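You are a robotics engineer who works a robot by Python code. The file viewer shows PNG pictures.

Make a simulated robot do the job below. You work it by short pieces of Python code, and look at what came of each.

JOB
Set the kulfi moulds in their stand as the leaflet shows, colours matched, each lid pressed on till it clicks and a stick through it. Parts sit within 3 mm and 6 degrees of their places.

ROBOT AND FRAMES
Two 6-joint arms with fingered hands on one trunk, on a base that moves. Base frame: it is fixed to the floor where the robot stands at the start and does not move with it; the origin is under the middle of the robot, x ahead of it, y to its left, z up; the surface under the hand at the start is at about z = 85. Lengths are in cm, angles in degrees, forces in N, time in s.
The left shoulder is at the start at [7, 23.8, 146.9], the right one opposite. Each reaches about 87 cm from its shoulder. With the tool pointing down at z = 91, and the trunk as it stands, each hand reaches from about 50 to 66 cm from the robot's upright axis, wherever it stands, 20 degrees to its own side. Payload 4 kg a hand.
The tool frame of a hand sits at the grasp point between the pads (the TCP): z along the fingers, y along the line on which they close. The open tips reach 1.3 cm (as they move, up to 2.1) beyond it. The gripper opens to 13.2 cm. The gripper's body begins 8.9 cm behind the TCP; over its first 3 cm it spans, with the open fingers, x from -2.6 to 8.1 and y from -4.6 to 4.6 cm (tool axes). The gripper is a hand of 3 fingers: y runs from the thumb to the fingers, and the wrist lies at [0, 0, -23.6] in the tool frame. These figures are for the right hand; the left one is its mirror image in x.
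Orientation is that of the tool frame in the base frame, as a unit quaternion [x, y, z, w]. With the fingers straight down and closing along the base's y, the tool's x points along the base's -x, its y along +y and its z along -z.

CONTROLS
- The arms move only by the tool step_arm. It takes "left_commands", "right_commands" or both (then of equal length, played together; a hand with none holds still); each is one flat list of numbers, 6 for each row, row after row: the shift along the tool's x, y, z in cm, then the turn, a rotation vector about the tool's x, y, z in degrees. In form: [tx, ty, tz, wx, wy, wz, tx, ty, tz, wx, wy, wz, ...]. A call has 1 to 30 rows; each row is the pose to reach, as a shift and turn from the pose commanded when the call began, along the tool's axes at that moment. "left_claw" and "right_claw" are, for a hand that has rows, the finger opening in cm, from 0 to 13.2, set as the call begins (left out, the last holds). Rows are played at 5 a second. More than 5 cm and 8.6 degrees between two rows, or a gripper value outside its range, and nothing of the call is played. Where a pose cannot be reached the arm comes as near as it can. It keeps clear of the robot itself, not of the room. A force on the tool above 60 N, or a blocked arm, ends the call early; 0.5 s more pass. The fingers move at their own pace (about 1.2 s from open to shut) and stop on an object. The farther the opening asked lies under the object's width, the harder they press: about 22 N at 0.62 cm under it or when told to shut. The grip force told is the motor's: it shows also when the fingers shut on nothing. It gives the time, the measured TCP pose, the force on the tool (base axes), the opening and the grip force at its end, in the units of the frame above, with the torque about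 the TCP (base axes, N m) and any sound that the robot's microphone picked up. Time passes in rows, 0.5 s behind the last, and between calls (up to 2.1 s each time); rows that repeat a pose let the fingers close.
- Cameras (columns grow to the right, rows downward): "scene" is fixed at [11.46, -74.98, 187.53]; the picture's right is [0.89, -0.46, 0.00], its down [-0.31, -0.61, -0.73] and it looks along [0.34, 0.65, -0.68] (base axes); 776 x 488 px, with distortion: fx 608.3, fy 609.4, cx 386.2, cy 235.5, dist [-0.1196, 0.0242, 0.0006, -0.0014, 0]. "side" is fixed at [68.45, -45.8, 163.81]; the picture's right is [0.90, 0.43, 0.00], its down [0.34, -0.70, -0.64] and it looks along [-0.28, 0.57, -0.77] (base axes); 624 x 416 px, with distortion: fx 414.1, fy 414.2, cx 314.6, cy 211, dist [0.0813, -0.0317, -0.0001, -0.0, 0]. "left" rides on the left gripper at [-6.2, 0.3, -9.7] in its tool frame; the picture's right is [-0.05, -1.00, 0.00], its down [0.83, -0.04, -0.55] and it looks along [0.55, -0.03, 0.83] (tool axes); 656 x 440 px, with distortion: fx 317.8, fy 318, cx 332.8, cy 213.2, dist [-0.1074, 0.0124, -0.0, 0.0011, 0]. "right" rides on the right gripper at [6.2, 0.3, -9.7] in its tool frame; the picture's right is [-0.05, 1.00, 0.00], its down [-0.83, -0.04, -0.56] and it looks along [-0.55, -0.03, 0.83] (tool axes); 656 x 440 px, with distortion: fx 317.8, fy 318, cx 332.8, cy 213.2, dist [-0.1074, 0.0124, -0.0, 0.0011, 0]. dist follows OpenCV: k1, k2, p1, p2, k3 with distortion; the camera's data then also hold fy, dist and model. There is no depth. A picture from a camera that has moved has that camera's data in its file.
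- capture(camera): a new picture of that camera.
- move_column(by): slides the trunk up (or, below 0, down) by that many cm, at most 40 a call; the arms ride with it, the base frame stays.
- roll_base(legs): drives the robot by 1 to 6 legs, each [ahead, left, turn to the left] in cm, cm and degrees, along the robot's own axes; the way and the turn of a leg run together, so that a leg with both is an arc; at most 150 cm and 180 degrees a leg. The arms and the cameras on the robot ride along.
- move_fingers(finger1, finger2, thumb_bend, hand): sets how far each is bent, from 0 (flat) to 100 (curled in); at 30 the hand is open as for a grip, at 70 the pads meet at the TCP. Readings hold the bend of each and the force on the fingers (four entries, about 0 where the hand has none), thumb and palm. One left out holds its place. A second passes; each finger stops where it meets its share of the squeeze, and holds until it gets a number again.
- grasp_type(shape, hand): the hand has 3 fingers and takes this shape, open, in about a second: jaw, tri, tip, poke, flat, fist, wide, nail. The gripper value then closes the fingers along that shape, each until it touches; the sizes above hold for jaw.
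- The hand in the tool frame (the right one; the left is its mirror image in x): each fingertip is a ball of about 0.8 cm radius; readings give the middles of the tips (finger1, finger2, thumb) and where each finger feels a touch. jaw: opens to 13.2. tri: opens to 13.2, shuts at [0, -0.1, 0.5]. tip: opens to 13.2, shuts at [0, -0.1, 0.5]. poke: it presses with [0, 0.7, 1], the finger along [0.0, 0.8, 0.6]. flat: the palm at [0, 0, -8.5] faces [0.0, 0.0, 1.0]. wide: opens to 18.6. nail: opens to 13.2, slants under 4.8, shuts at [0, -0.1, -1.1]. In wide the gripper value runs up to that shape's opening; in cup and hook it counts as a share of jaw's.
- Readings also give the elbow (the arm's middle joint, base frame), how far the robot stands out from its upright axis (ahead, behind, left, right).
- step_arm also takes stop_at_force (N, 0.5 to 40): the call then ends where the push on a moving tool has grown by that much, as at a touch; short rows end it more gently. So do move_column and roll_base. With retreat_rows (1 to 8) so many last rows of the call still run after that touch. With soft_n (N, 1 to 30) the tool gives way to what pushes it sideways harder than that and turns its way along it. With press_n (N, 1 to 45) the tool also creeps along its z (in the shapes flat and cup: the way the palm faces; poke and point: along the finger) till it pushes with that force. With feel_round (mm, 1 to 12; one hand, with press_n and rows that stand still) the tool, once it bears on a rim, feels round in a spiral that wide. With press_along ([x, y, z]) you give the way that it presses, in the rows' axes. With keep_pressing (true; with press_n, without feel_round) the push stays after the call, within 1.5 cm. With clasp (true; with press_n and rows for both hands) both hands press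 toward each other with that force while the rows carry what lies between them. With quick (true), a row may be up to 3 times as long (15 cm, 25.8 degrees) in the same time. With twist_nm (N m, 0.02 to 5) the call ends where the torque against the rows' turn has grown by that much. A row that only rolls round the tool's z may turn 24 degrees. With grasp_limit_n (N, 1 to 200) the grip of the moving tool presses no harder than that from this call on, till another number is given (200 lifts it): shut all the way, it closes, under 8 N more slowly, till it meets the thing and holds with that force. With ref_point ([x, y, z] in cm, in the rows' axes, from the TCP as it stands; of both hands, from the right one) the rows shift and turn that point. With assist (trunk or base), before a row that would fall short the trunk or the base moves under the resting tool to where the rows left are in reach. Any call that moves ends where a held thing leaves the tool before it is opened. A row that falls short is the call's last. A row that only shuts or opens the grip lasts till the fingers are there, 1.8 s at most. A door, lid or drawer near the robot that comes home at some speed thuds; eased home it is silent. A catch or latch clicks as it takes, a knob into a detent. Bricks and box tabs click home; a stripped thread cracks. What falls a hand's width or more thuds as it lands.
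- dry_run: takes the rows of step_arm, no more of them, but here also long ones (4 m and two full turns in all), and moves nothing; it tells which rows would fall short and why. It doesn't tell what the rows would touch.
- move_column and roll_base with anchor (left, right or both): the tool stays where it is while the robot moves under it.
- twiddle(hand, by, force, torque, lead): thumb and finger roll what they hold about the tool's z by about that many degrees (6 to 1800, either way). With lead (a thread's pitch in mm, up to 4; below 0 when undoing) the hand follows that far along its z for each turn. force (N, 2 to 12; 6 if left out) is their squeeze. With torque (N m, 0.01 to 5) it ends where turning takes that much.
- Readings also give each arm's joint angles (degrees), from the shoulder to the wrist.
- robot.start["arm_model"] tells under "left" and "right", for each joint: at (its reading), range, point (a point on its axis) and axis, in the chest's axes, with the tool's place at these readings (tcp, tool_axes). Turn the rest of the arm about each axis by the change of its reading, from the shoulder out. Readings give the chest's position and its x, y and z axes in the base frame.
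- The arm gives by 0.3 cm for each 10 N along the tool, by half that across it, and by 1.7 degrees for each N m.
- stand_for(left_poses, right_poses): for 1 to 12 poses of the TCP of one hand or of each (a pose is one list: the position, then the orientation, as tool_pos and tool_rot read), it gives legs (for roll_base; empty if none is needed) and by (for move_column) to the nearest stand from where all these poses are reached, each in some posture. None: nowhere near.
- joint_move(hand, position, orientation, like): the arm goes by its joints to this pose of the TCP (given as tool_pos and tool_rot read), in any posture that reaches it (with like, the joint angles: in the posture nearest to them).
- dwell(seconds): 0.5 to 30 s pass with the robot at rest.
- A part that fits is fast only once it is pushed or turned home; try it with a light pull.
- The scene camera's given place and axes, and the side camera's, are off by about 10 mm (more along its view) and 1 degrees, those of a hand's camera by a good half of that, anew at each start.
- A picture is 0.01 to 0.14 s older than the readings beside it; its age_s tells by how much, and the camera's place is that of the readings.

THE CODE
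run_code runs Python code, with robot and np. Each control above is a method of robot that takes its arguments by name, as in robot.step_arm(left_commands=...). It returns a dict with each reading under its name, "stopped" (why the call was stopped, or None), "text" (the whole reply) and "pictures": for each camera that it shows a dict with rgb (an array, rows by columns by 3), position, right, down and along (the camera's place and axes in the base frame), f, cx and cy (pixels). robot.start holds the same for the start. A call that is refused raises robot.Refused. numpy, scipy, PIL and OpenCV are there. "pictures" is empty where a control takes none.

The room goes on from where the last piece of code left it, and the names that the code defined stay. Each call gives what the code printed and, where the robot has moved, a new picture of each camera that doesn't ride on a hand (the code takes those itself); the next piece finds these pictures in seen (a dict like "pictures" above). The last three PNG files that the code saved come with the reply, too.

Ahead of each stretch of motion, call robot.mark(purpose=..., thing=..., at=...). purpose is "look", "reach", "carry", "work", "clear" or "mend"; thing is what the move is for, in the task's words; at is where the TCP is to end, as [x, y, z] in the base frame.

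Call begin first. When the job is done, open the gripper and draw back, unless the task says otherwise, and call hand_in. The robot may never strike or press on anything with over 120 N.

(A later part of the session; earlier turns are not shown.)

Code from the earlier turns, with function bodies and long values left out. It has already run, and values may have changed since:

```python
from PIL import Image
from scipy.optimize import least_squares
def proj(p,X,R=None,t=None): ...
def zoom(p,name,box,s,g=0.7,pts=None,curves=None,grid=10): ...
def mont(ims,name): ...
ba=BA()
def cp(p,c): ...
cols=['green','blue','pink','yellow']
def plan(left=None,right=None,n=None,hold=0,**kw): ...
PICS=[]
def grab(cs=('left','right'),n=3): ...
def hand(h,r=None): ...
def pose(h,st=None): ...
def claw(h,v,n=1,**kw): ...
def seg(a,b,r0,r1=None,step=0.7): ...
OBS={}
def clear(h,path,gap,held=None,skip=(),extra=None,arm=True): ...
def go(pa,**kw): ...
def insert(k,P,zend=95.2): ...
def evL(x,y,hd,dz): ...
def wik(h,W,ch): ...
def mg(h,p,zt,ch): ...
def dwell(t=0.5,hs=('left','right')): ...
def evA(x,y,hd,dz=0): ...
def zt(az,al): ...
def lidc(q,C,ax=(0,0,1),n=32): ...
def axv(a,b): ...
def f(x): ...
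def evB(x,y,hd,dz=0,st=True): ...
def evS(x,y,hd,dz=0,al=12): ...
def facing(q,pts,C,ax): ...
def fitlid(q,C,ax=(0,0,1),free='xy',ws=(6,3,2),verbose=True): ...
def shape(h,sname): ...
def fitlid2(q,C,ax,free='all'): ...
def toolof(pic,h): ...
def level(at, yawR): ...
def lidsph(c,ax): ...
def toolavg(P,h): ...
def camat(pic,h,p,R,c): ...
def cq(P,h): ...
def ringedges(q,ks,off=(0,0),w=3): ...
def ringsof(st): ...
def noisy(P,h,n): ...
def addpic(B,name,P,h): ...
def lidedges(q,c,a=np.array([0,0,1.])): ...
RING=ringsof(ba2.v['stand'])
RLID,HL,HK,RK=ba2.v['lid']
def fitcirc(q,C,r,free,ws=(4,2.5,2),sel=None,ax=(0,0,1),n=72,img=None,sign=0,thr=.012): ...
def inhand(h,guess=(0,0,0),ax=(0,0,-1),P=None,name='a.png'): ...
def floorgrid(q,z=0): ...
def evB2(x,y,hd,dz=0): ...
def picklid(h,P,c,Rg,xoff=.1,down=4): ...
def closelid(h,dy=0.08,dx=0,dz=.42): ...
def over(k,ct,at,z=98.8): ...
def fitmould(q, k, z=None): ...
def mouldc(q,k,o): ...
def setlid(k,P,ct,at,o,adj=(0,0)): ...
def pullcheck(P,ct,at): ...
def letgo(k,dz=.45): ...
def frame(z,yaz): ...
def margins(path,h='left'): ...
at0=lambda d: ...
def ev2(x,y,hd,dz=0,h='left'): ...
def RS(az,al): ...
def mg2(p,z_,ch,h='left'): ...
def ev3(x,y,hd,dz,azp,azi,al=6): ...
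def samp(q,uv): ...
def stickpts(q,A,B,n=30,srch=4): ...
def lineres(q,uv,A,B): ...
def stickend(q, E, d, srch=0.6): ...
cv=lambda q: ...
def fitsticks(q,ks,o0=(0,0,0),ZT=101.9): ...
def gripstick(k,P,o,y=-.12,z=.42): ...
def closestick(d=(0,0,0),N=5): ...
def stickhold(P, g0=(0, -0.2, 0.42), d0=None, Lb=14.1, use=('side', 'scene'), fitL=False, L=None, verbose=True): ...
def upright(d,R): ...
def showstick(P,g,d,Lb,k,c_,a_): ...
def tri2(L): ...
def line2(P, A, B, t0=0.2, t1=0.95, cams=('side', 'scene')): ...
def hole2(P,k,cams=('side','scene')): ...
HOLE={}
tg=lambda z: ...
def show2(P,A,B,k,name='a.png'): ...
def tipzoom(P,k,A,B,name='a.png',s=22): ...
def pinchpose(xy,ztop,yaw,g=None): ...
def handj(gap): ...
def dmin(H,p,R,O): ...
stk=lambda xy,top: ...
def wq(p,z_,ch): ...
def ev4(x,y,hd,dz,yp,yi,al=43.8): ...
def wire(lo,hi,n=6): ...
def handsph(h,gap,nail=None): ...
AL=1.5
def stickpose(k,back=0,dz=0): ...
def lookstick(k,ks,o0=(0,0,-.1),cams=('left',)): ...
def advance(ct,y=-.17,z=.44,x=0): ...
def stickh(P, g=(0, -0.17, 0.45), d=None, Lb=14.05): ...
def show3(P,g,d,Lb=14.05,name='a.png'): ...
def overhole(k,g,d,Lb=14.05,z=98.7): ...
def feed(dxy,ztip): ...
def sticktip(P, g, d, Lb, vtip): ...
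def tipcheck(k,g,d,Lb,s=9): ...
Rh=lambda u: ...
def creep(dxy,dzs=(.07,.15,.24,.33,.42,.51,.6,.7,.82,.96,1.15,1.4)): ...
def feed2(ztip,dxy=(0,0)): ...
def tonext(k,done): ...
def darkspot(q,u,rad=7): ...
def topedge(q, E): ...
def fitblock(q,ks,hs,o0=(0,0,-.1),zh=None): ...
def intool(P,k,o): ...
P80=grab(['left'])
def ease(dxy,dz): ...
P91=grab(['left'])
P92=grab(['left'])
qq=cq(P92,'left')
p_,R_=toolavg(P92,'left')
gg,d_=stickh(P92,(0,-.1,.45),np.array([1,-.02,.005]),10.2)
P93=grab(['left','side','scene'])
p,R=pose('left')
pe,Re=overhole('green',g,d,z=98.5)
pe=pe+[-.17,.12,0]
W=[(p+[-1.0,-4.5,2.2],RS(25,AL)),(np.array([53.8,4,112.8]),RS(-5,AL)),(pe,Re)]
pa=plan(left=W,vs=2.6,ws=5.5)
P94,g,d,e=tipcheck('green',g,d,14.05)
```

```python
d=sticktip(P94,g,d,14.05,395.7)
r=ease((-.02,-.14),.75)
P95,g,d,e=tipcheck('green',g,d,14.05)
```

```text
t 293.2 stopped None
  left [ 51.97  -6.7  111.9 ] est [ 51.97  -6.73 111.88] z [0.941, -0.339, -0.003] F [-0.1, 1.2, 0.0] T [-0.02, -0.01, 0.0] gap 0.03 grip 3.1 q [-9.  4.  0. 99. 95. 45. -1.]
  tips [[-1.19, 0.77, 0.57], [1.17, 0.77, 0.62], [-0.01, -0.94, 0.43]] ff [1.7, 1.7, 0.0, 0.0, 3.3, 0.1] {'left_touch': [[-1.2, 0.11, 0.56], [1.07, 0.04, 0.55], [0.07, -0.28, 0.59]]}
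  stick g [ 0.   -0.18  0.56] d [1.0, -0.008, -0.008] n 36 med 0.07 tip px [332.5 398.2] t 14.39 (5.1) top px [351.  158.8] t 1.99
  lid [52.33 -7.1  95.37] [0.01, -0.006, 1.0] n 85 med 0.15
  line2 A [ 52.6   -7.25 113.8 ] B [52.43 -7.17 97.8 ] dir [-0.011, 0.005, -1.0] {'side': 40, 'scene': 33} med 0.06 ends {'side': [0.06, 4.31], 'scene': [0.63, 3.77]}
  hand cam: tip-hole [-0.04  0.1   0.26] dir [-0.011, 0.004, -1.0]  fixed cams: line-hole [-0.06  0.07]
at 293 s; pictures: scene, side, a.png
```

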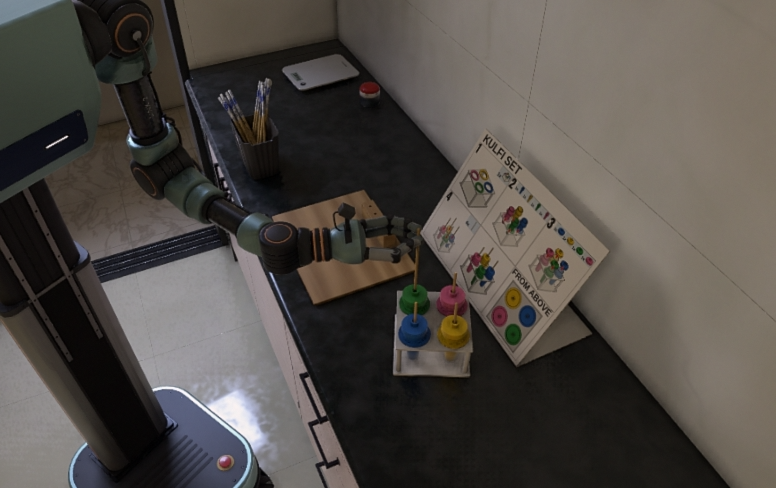

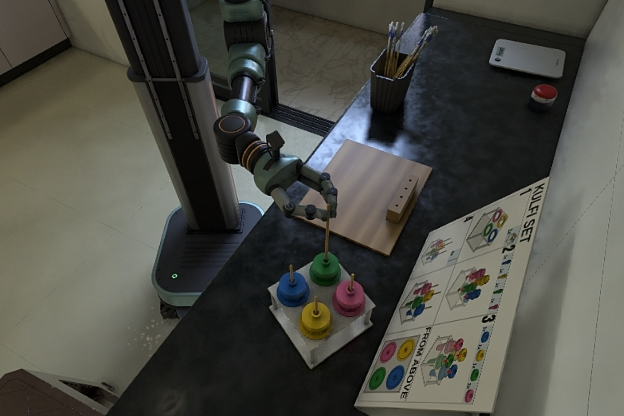

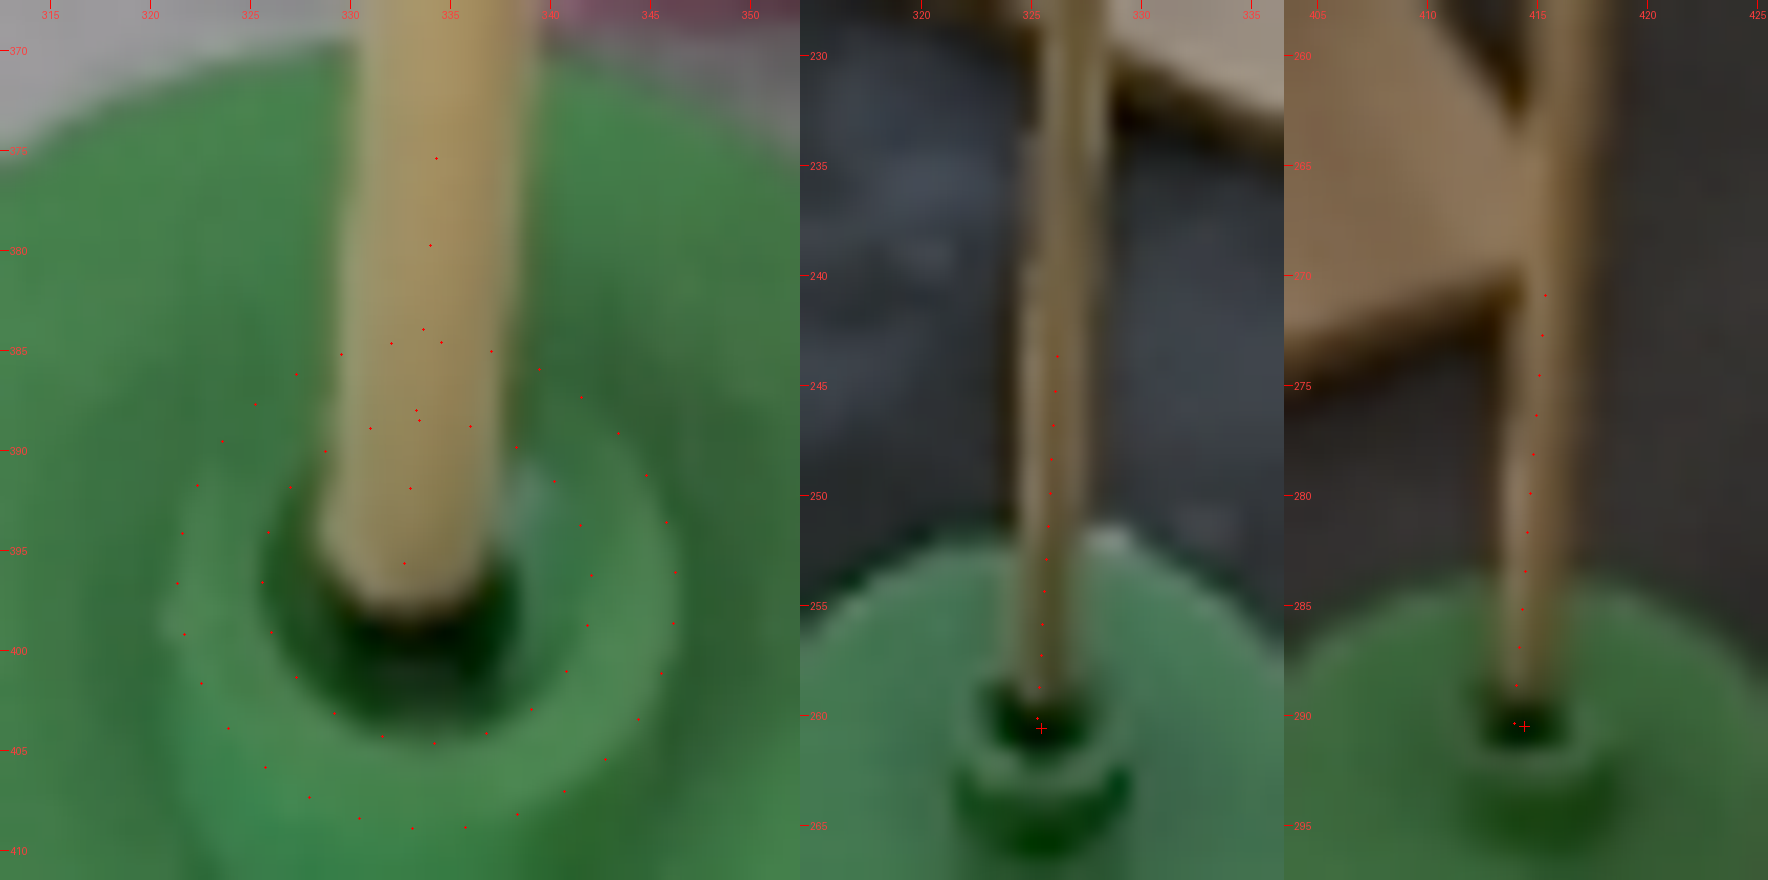

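```python
r=creep((.05,-.07),dzs=(.08,.17,.26,.36,.46,.57,.7,.86,1.08,1.4))
P96=grab(['left','side','scene'])
if r['stopped'] is None:
    gg,dd_=stickh(P96,g,d,12.5)
    if abs(dd_[1]-d[1])<.02:r=feed2(96.35,(-.06,.03))
P97=grab(['left','side','scene']);show3(P97,g,d)
```

```text
t 295.6 stopped None
  left [ 52.11  -7.01 110.43] est [ 52.09  -6.96 110.44] z [0.94, -0.341, -0.003] F [-0.6, -0.1, 0.2] T [0.0, 0.05, -0.01] gap 0.03 grip 2.9 q [-8.  4.  0. 96. 92. 44.  3.]
  tips [[-1.19, 0.77, 0.57], [1.17, 0.77, 0.62], [-0.01, -0.94, 0.43]] ff [1.6, 1.7, 0.1, 0.0, 3.3, 0.0] {'left_touch': [[-1.17, 0.24, 0.56], [1.14, 0.1, 0.59], [-0.04, -0.27, 0.62]]}
  stick g [ 0.   -0.18  0.56] d [1.0, -0.009, -0.008] n 32 med 0.08 tip px [333.3 392.3] t 13.60 (2.8) top px [355.6  98.4] t 3.99
  clear left zmin 94.6 {'pgreen': (np.float64(2.0), 25, [1.0, 1.0, -0.0]), 'lgreen': (np.float64(0.9), 25, [1.0, 1.0, 1.0])}
t 301.2 stopped stopped in row 25 (left hand): the force on the tool changed by as much as was asked; the commanded pose now lies on the row's line, as far along as the tool got
  left [ 52.19  -6.98 100.65] est [ 52.16  -6.97 100.58] z [0.94, -0.341, -0.003] F [-0.2, 0.6, 0.0] T [0.01, 0.0, 0.02] gap 0.03 grip 2.9 q [-3.  3.  0. 73. 73. 47. 28.]
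  extra {'stopped in row 25 (left hand)': "the force on the tool changed by as much as was asked; the commanded pose now lies on the row's line, as far along as the tool got"}
  tips [[-1.19, 0.77, 0.57], [1.17, 0.77, 0.62], [-0.01, -0.94, 0.43]] ff [1.4, 1.6, 0.1, 0.0, 3.1, 0.0] {'left_touch': [[-1.21, 0.31, 0.72], [1.07, 0.15, 0.7], [0.0, -0.33, 0.58]]}
  tip z 86.56
at 301 s; pictures: scene, side, a.png
```

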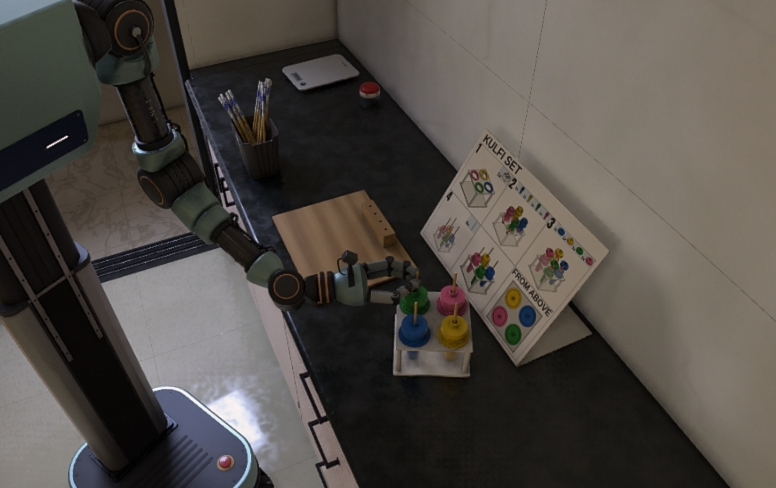

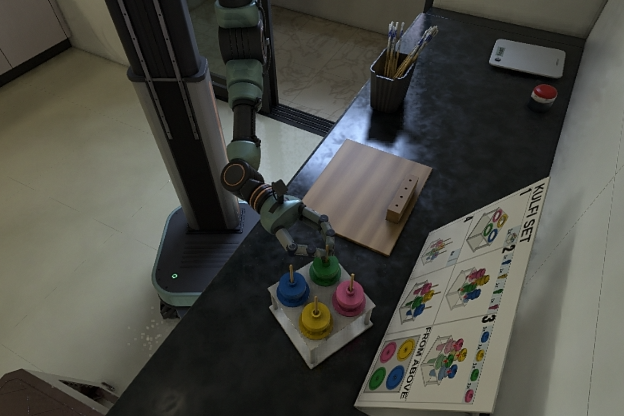

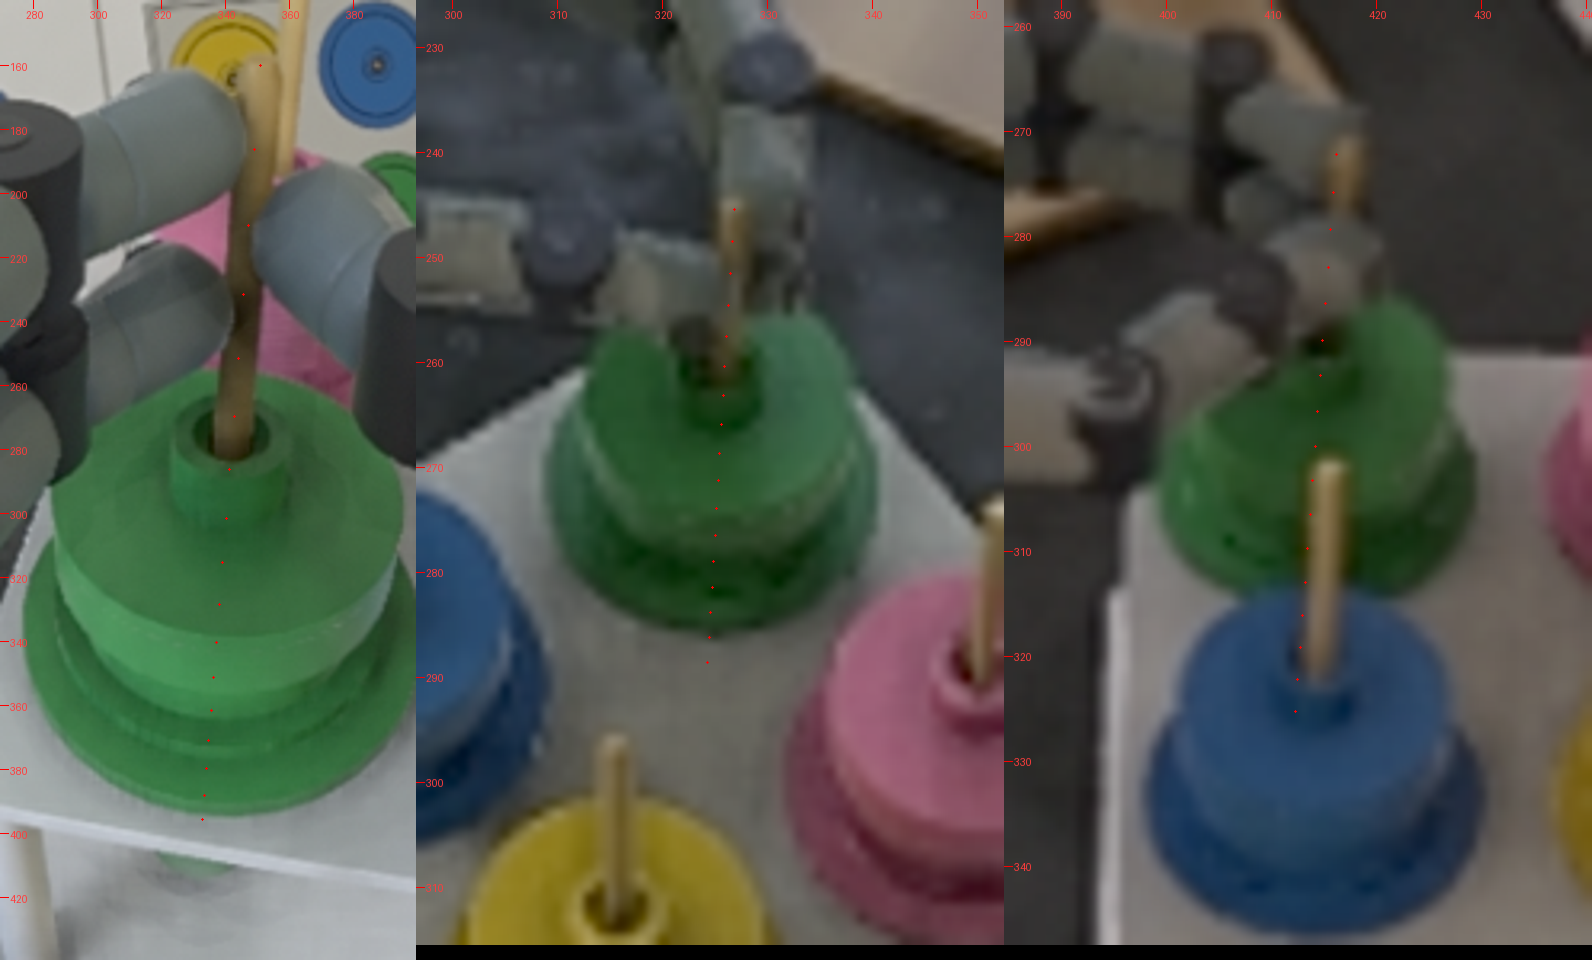

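```python
p,R=pose('left');pe=p-15*R[:,2]+[0,0,6]
robot.mark(purpose='clear',thing='stick',at=pe.tolist())
claw('left',2.2);OBS['stgreen']=stk(HOLE['green'],102.8)
p,R=pose('left')
pa=plan(left=[(p-6*R[:,2]+[0,0,3],R)],vs=2,ramp=1);clear('left',pa['left'],2.2);r=go(pa)
pa=plan(left=[(pe,R)],vs=2,ramp=1);margins(pa['left']);clear('left',pa['left'],13.2);r=go(pa,left_claw=13.2)
P98=grab(['left','side','scene'],n=4)
zoom(cq(P98,'left'),'a.png',(170,90,560,400),3.4,grid=50)
```

```text
t 302.3 stopped None
  left [ 52.19  -6.96 100.68] est [ 52.18  -6.96 100.65] z [0.94, -0.34, -0.003] F [0.1, -0.2, 0.1] T [-0.03, -0.01, -0.02] gap 2.33 grip 0.0 q [-3.  3.  0. 73. 73. 47. 28.]
  extra {'left_mean force': [0.02, -0.06, -0.14], 'right_mean force': [-0.15, 0.0, 0.04]}
  tips [[-1.09, 1.85, 0.52], [1.18, 1.89, 0.49], [-0.08, -1.97, 0.49]] ff [0.1, 0.0, 0.0, 0.1, 0.0, 0.0] {}
  clear left zmin 95.0 {'pgreen': (np.float64(2.5), 0, [1.0, 2.0, 1.0]), 'lgreen': (np.float64(1.9), 0, [1.0, 2.0, 1.0]), 'stgreen': (np.float64(0.6), 0, [0.0, -2.0, 1.0])}
t 303.8 stopped None
  left [ 46.35  -4.84 103.64] est [ 46.4   -4.86 103.65] z [0.94, -0.341, -0.003] F [0.4, 0.0, 0.6] T [-0.05, 0.0, -0.02] gap 2.37 grip 0.1 q [-13.  -3.   0.  88.  72.  46.  21.]
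  margins [6, 4, 2, -1, -4, -6]
  clear left zmin 98.0 {}
NOT RUN: left hand would fall short: row 4, 5, 6 (row 4: the arm would meet the robot's body; short by 1.4 cm and 0.0 degrees; the last pose is in reach with the trunk moved by -75.0 cm; with assist the robot looks for a place from which the rows are in reach)
left fingertips at the last pose, as now bent (base frame): [[39.1, -0.3, 108.0], [39.1, -0.3, 105.6], [37.7, -3.9, 106.8]]
  left n 6 maxerr 0.00 bad [] qmin [-25. -16.   0.  88.  59.  43.  20.] qmax [-14.  -4.   0. 100.  71.  46.  22.]
Traceback (most recent call last):
  File "code159", line 7, in <module>
    pa=plan(left=[(pe,R)],vs=2,ramp=1);margins(pa['left']);clear('left',pa['left'],13.2);r=go(pa,left_claw=13.2)
                                                                                           ~~^^^^^^^^^^^^^^^^^^^
  File "code22", line 17, in go
    raise RuntimeError('reach')
RuntimeError: reach
at 304 s; pictures: scene, side
```

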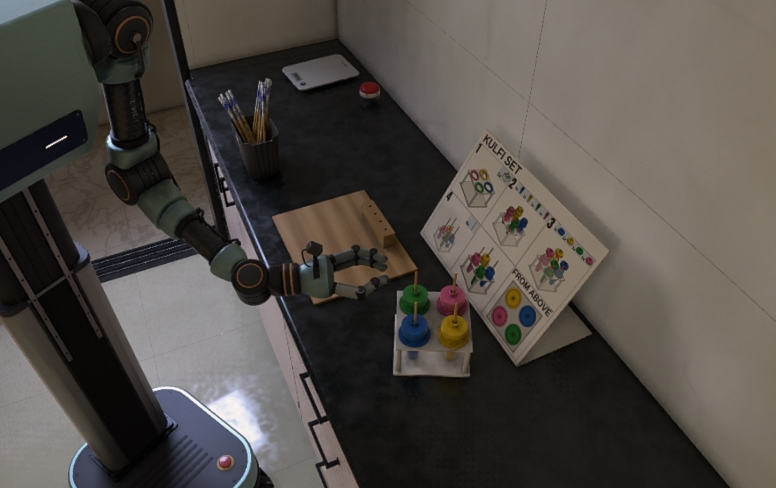

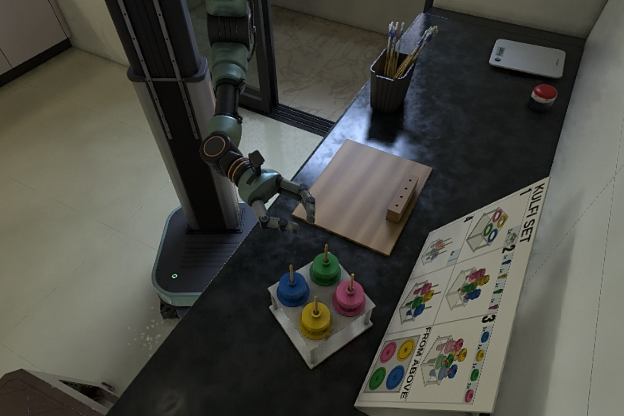

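```python
P98=grab(['left'],n=4)
pe=np.array([41.5,3.5,110.]);pa=plan(left=[(pe,RS(-40,8))],vs=2,ws=5,ramp=1);margins(pa['left']);clear('left',pa['left'],13.2)
robot.mark(purpose='clear',thing='kulfi moulds',at=pe.tolist())
r=go(pa,left_claw=13.2)
P99=grab(['left','side','scene'],n=4)
zoom(cq(P99,'left'),'a.png',(200,110,480,330),4.6,grid=50)
```

```text
margins [8, 9, 11, 10, 8, 7, 6]
  clear left zmin 98.2 {}
t 305.8 stopped None
  left [ 41.56   3.45 110.19] est [ 41.55   3.46 110.14] z [0.756, -0.64, -0.138] F [0.0, 0.4, -0.5] T [-0.01, -0.02, 0.0] gap 12.91 grip 0.0 q [-43.  15.   0. 123.  99.  32.   8.]
at 306 s; pictures: scene, side, a.png
```

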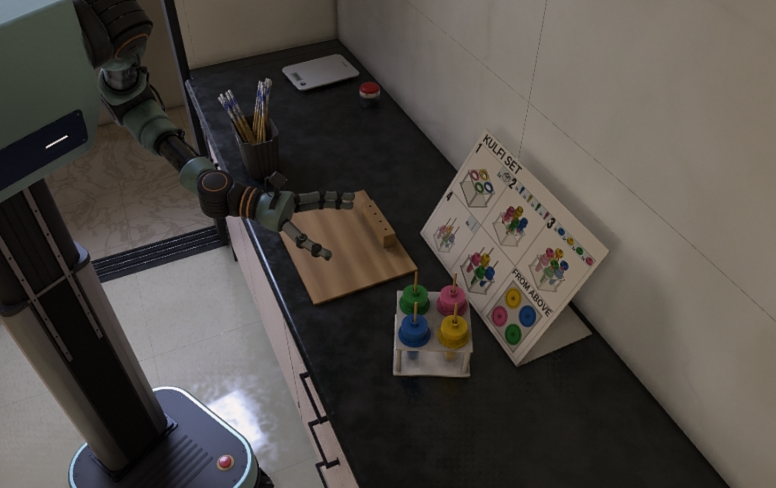

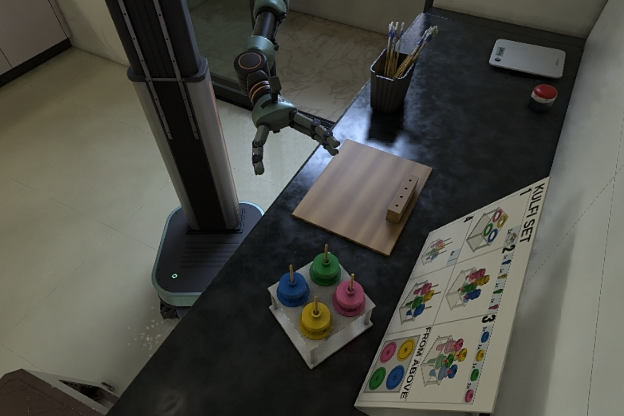

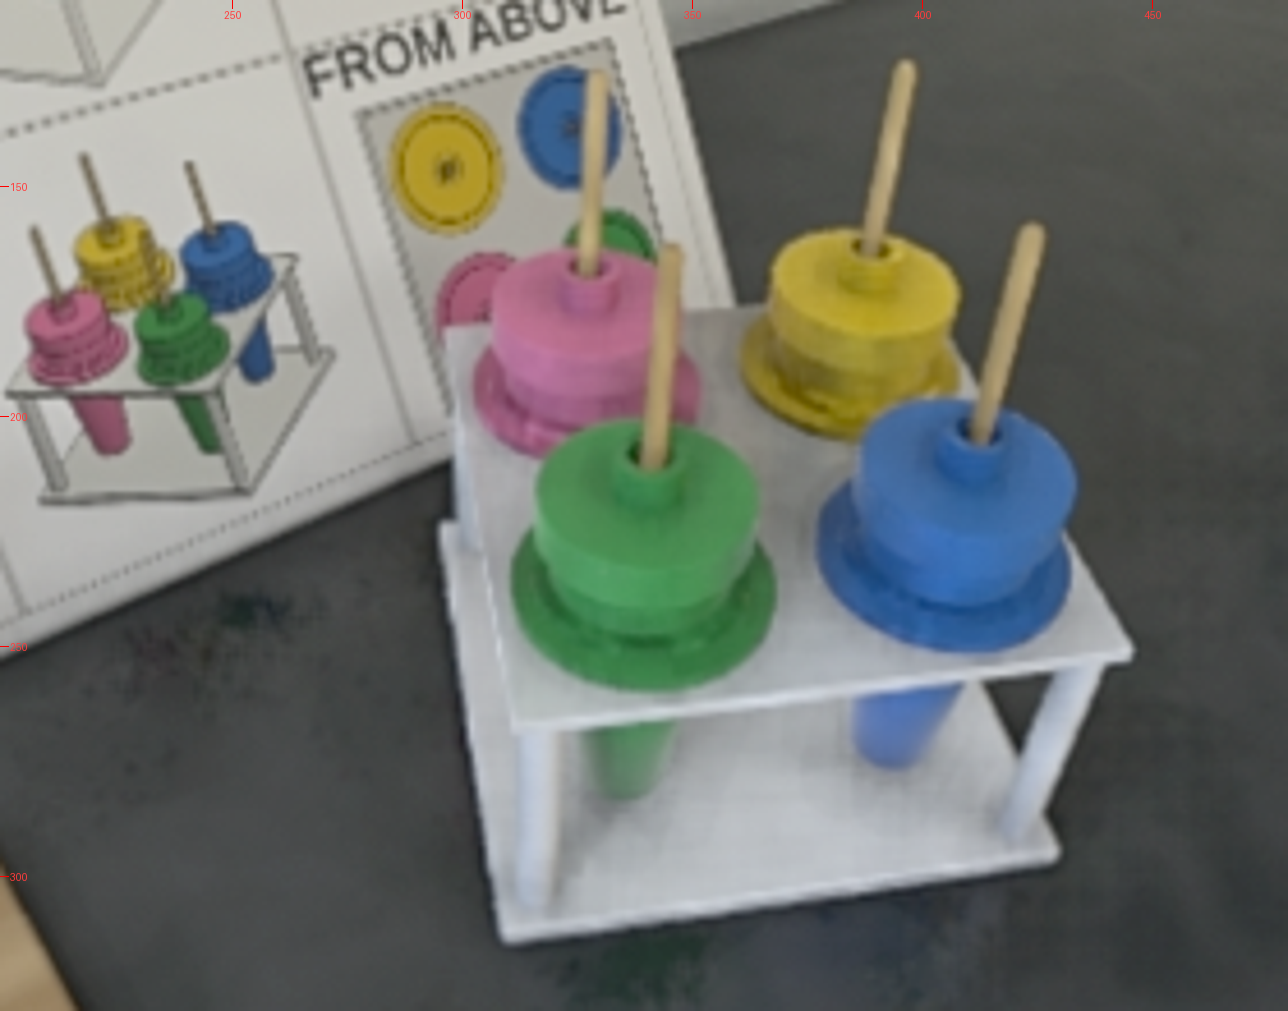

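```python
ql=cq(P99,'left');Qs={'left':ql,'side':cp(P99['side'],'side'),'scene':cp(P99['scene'],'scene')}
for k in cols:
    c_,a_=fitlid2(ql,np.array([*HOLE[k][:2],95.35]),np.array([0,0,1.]))
    A=np.array([*HOLE[k][:2],102.1]);B=np.array([*HOLE[k][:2],98.2]);V={}
    for c,qq in Qs.items():
        U=stickpts(qq,A,B,14,srch=4 if c=='left' else 1.8);V[c]=U[(abs(U[:,3]-1)<.25)&(U[:,2]>.4)]
    off={'left':np.r_[(c_+a_*HK)[:2]-HOLE[k][:2],0],'side':np.zeros(3),'scene':np.zeros(3)}
    s=least_squares(lambda x:np.concatenate([lineres(Qs[c],V[c][:,:2],A+off[c]+[x[0],x[1],0],B+off[c]+[x[2],x[3],0]) for c in Qs if len(V[c])>2]),np.full(4,.01),loss='cauchy',f_scale=.2)
    A2=A+[*s.x[:2],0];B2=B+[*s.x[2:],0];u=(A2-B2)/np.linalg.norm(A2-B2)
    tops={c:round(102.6+stickend(Qs[c],A2+off[c]+u*.5,u,.8)[1],2) for c in Qs}
    print(k,'lid-ring',(HOLE[k][:2]-RING[k]).round(2),'stick tilt %.1f deg'%np.degrees(np.arccos(u[2])),'tops',tops)
zoom(cq(P98,'left'),'b.png',(180,110,560,400),3.4,grid=50)
mont([[Image.fromarray(PICS[0]['scene']['rgb']),Image.fromarray(P99['scene']['rgb'])],[Image.fromarray(PICS[0]['side']['rgb']),Image.fromarray(P99['side']['rgb'])]],'a.png')
```

```text
lid [52.44 -7.16 95.27] [0.018, -0.016, 1.0] n 119 med 0.16
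green lid-ring [0.04 0.16] stick tilt 1.7 deg tops {'left': np.float64(102.74), 'side': np.float64(103.32), 'scene': np.float64(103.11)}
  lid [ 48.45 -13.17  95.7 ] [0.024, -0.021, 0.999] n 111 med 0.22
blue lid-ring [ 0.   -0.01] stick tilt 1.0 deg tops {'left': np.float64(103.12), 'side': np.float64(103.23), 'scene': np.float64(103.21)}
  lid [ 58.9  -10.81  95.18] [-0.002, 0.021, 1.0] n 100 med 0.22
pink lid-ring [0.08 0.2 ] stick tilt 0.5 deg tops {'left': np.float64(103.39), 'side': np.float64(103.32), 'scene': np.float64(102.83)}
  lid [ 55.02 -17.07  95.46] [-0.01, 0.007, 1.0] n 125 med 0.14
yellow lid-ring [ 0.06 -0.09] stick tilt 5.3 deg tops {'left': np.float64(103.08), 'side': np.float64(102.54), 'scene': np.float64(103.2)}
at 306 s; pictures: b.png, a.png
```

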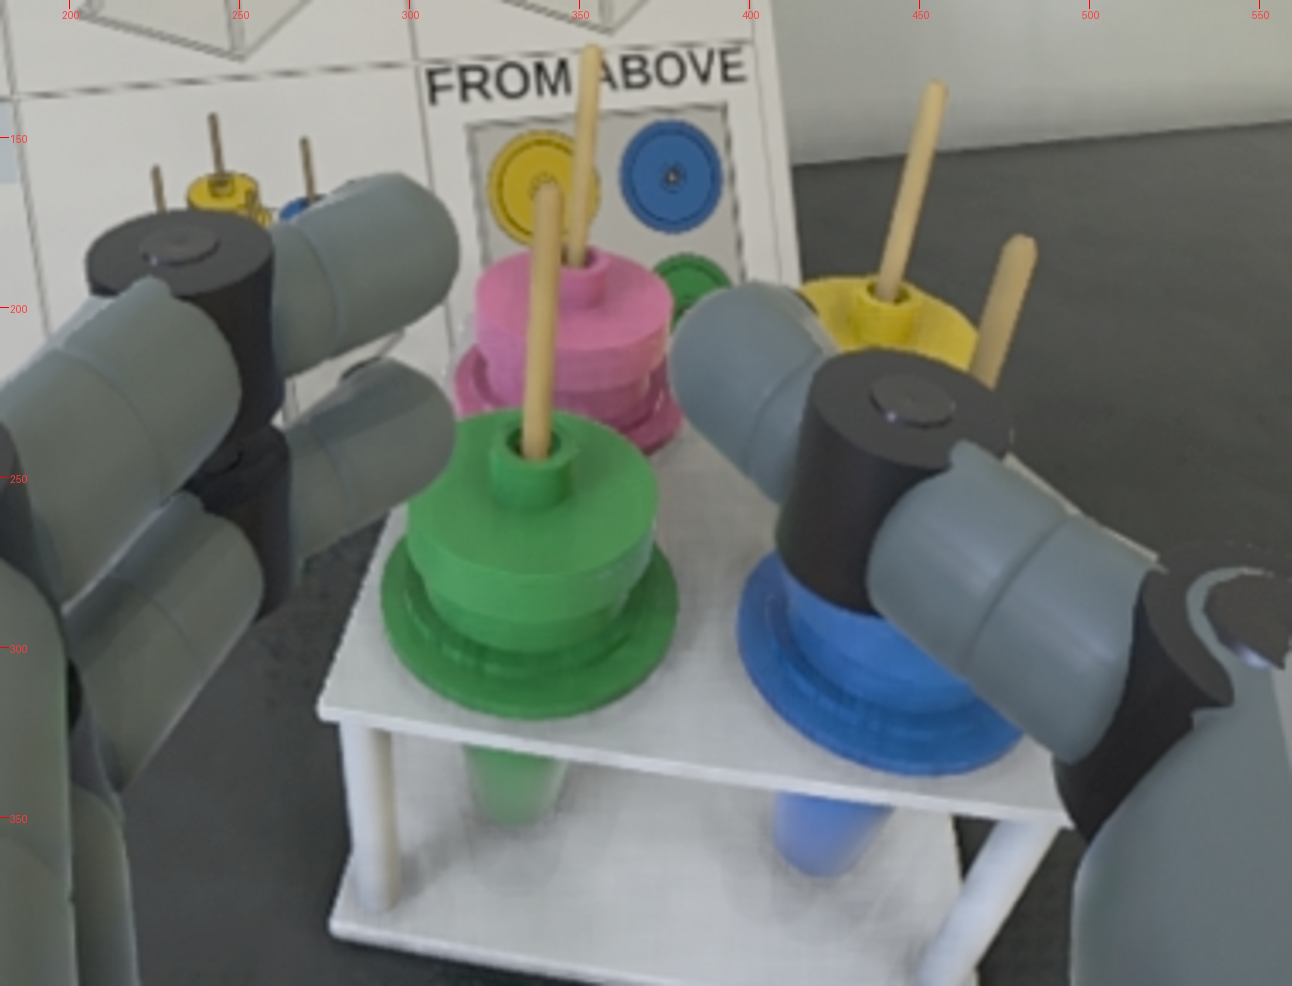

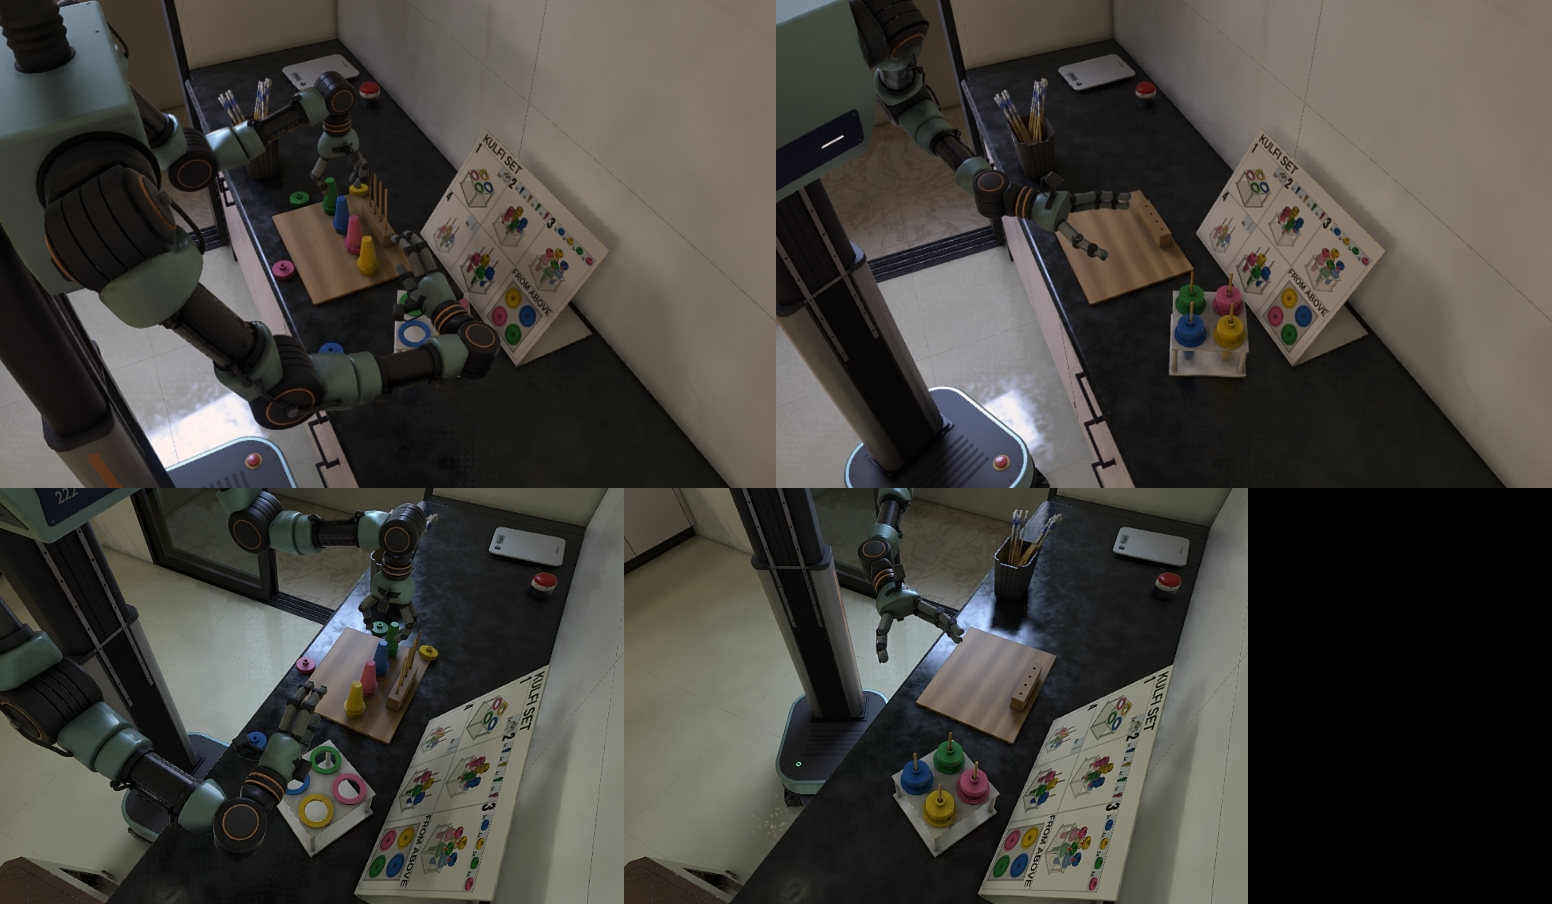

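```python
views=[('P98',cq(P98,'left'),5),('P99',cq(P99,'left'),5),('side',Qs['side'],1.5),('scene',Qs['scene'],1.5)]
for k in cols:
    A=np.array([*HOLE[k][:2],102.3]);B=np.array([*HOLE[k][:2],97.9]);out=[]
    for nm,qq,sr in views:
        U=stickpts(qq,A,B,24,srch=sr);U=U[(abs(U[:,3]-1)<(.15 if sr>2 else .26))&(U[:,2]>.4)]
        if len(U)<8:out.append((nm,'n/a'));continue
        rs=lineres(qq,U[:,:2],A,B);sc=np.array([np.linalg.norm(A+(B-A)*t-qq['position']) for t in U[:,4]])/qq['f']
        s=least_squares(lambda x:rs*sc-x[0]-x[1]*U[:,4],[.01,.01],loss='cauchy',f_scale=.02);out.append((nm,round(float(np.degrees(s.x[1]/4.4)),1),len(U),round(float(np.median(abs(s.fun))),3)))
    print(k,out)
ims=[]
for nm,qq,sr in views[2:]:
    u,v=proj(qq,np.array([[53.9,-12.4,98.]]))[0].astype(int)
    ims.append(zoom(qq,None,(u-48,v-48,u+48,v+48),9,curves=[proj(qq,np.array([[*HOLE[k][:2],z] for z in(97.5,100,102.7)])) for k in cols],grid=20))
mont([ims],'a.png')
qq=views[1][1];o_=np.mean([[-.1,.1,0]],0)
zoom(qq,'b.png',(300,110,440,240),8,curves=[proj(qq,np.array([[*HOLE[k][:2],z] for z in(97.5,99,100.5,102.7)])+o_) for k in cols],grid=20)
```

```text
green [('P98', -0.2, 20, 0.003), ('P99', 0.1, 14, 0.004), ('side', 1.4, 20, 0.023), ('scene', -1.8, 20, 0.011)]
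blue [('P98', 0.7, 15, 0.004), ('P99', 0.5, 23, 0.004), ('side', -0.6, 24, 0.01), ('scene', 0.7, 24, 0.004)]
pink [('P98', 0.2, 12, 0.006), ('P99', 0.3, 18, 0.005), ('side', 1.1, 24, 0.029), ('scene', -4.5, 18, 0.042)]
yellow [('P98', 0.0, 18, 0.002), ('P99', -0.3, 24, 0.004), ('side', 1.7, 24, 0.011), ('scene', 4.0, 24, 0.05)]
at 306 s; pictures: a.png, b.png
```

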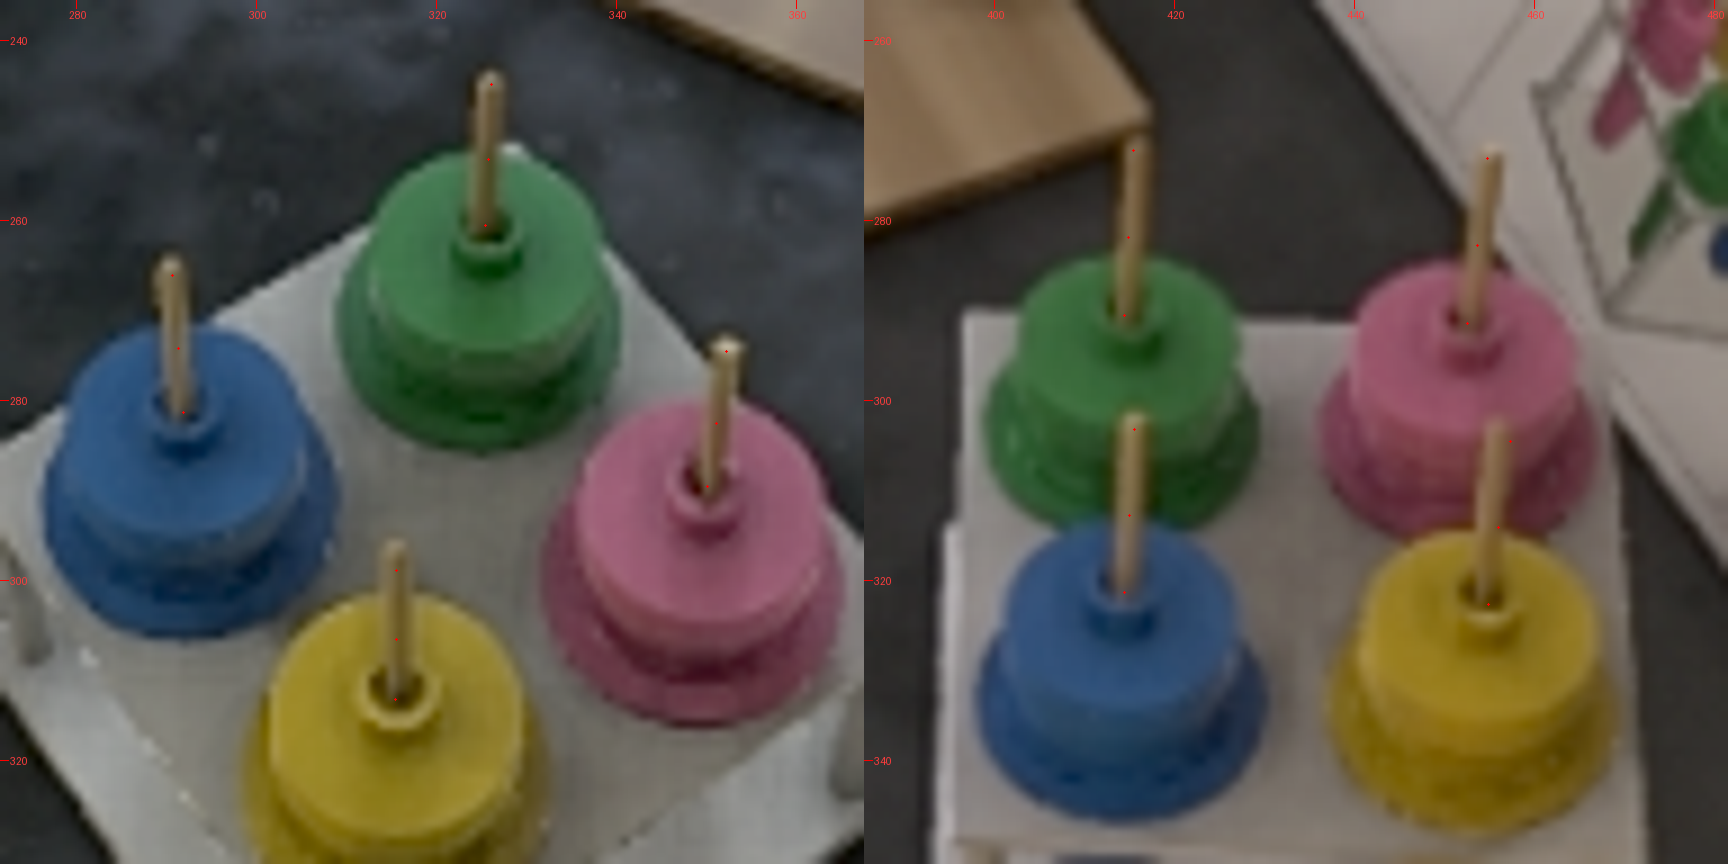

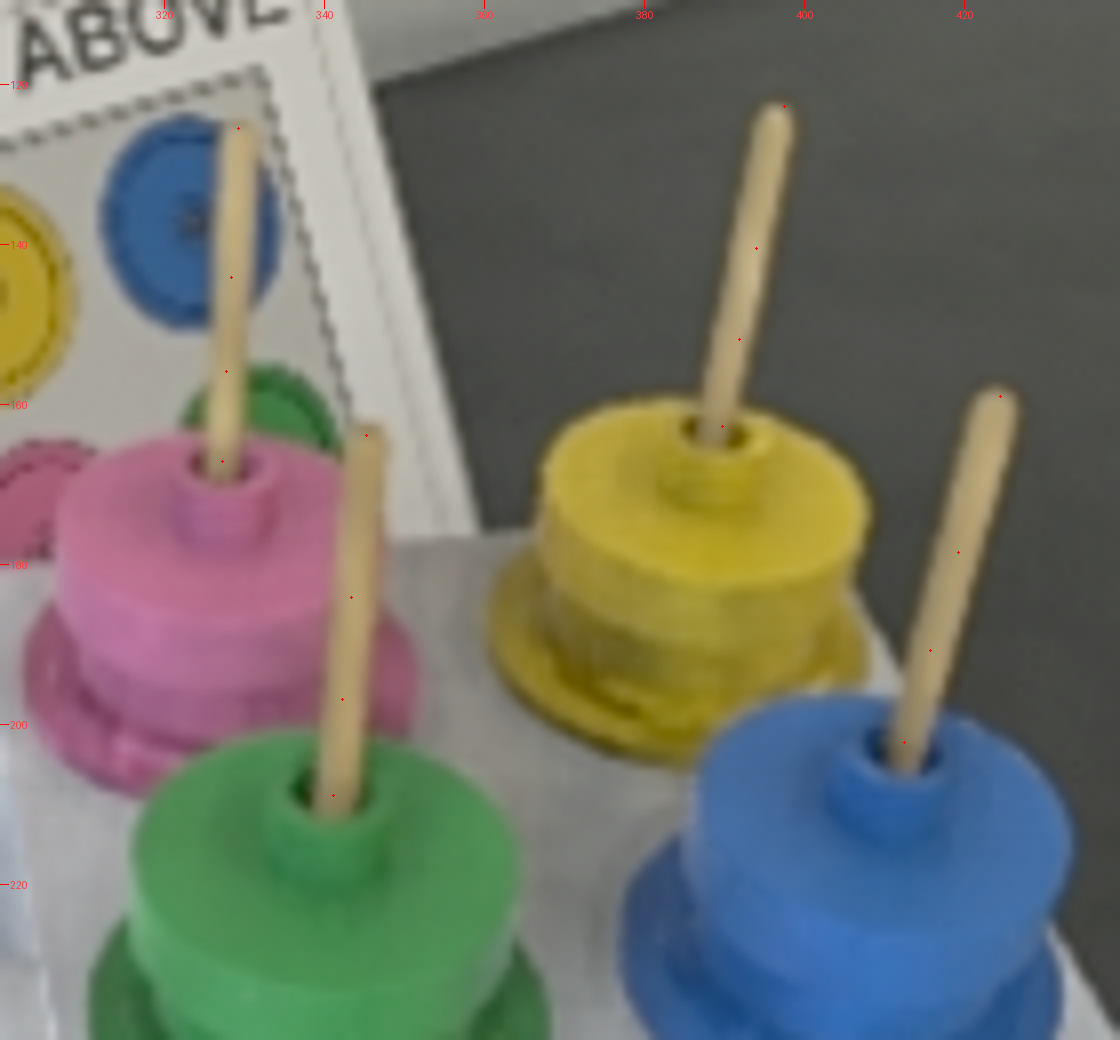

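Request:
hand_in()

```text
Handed in.
```

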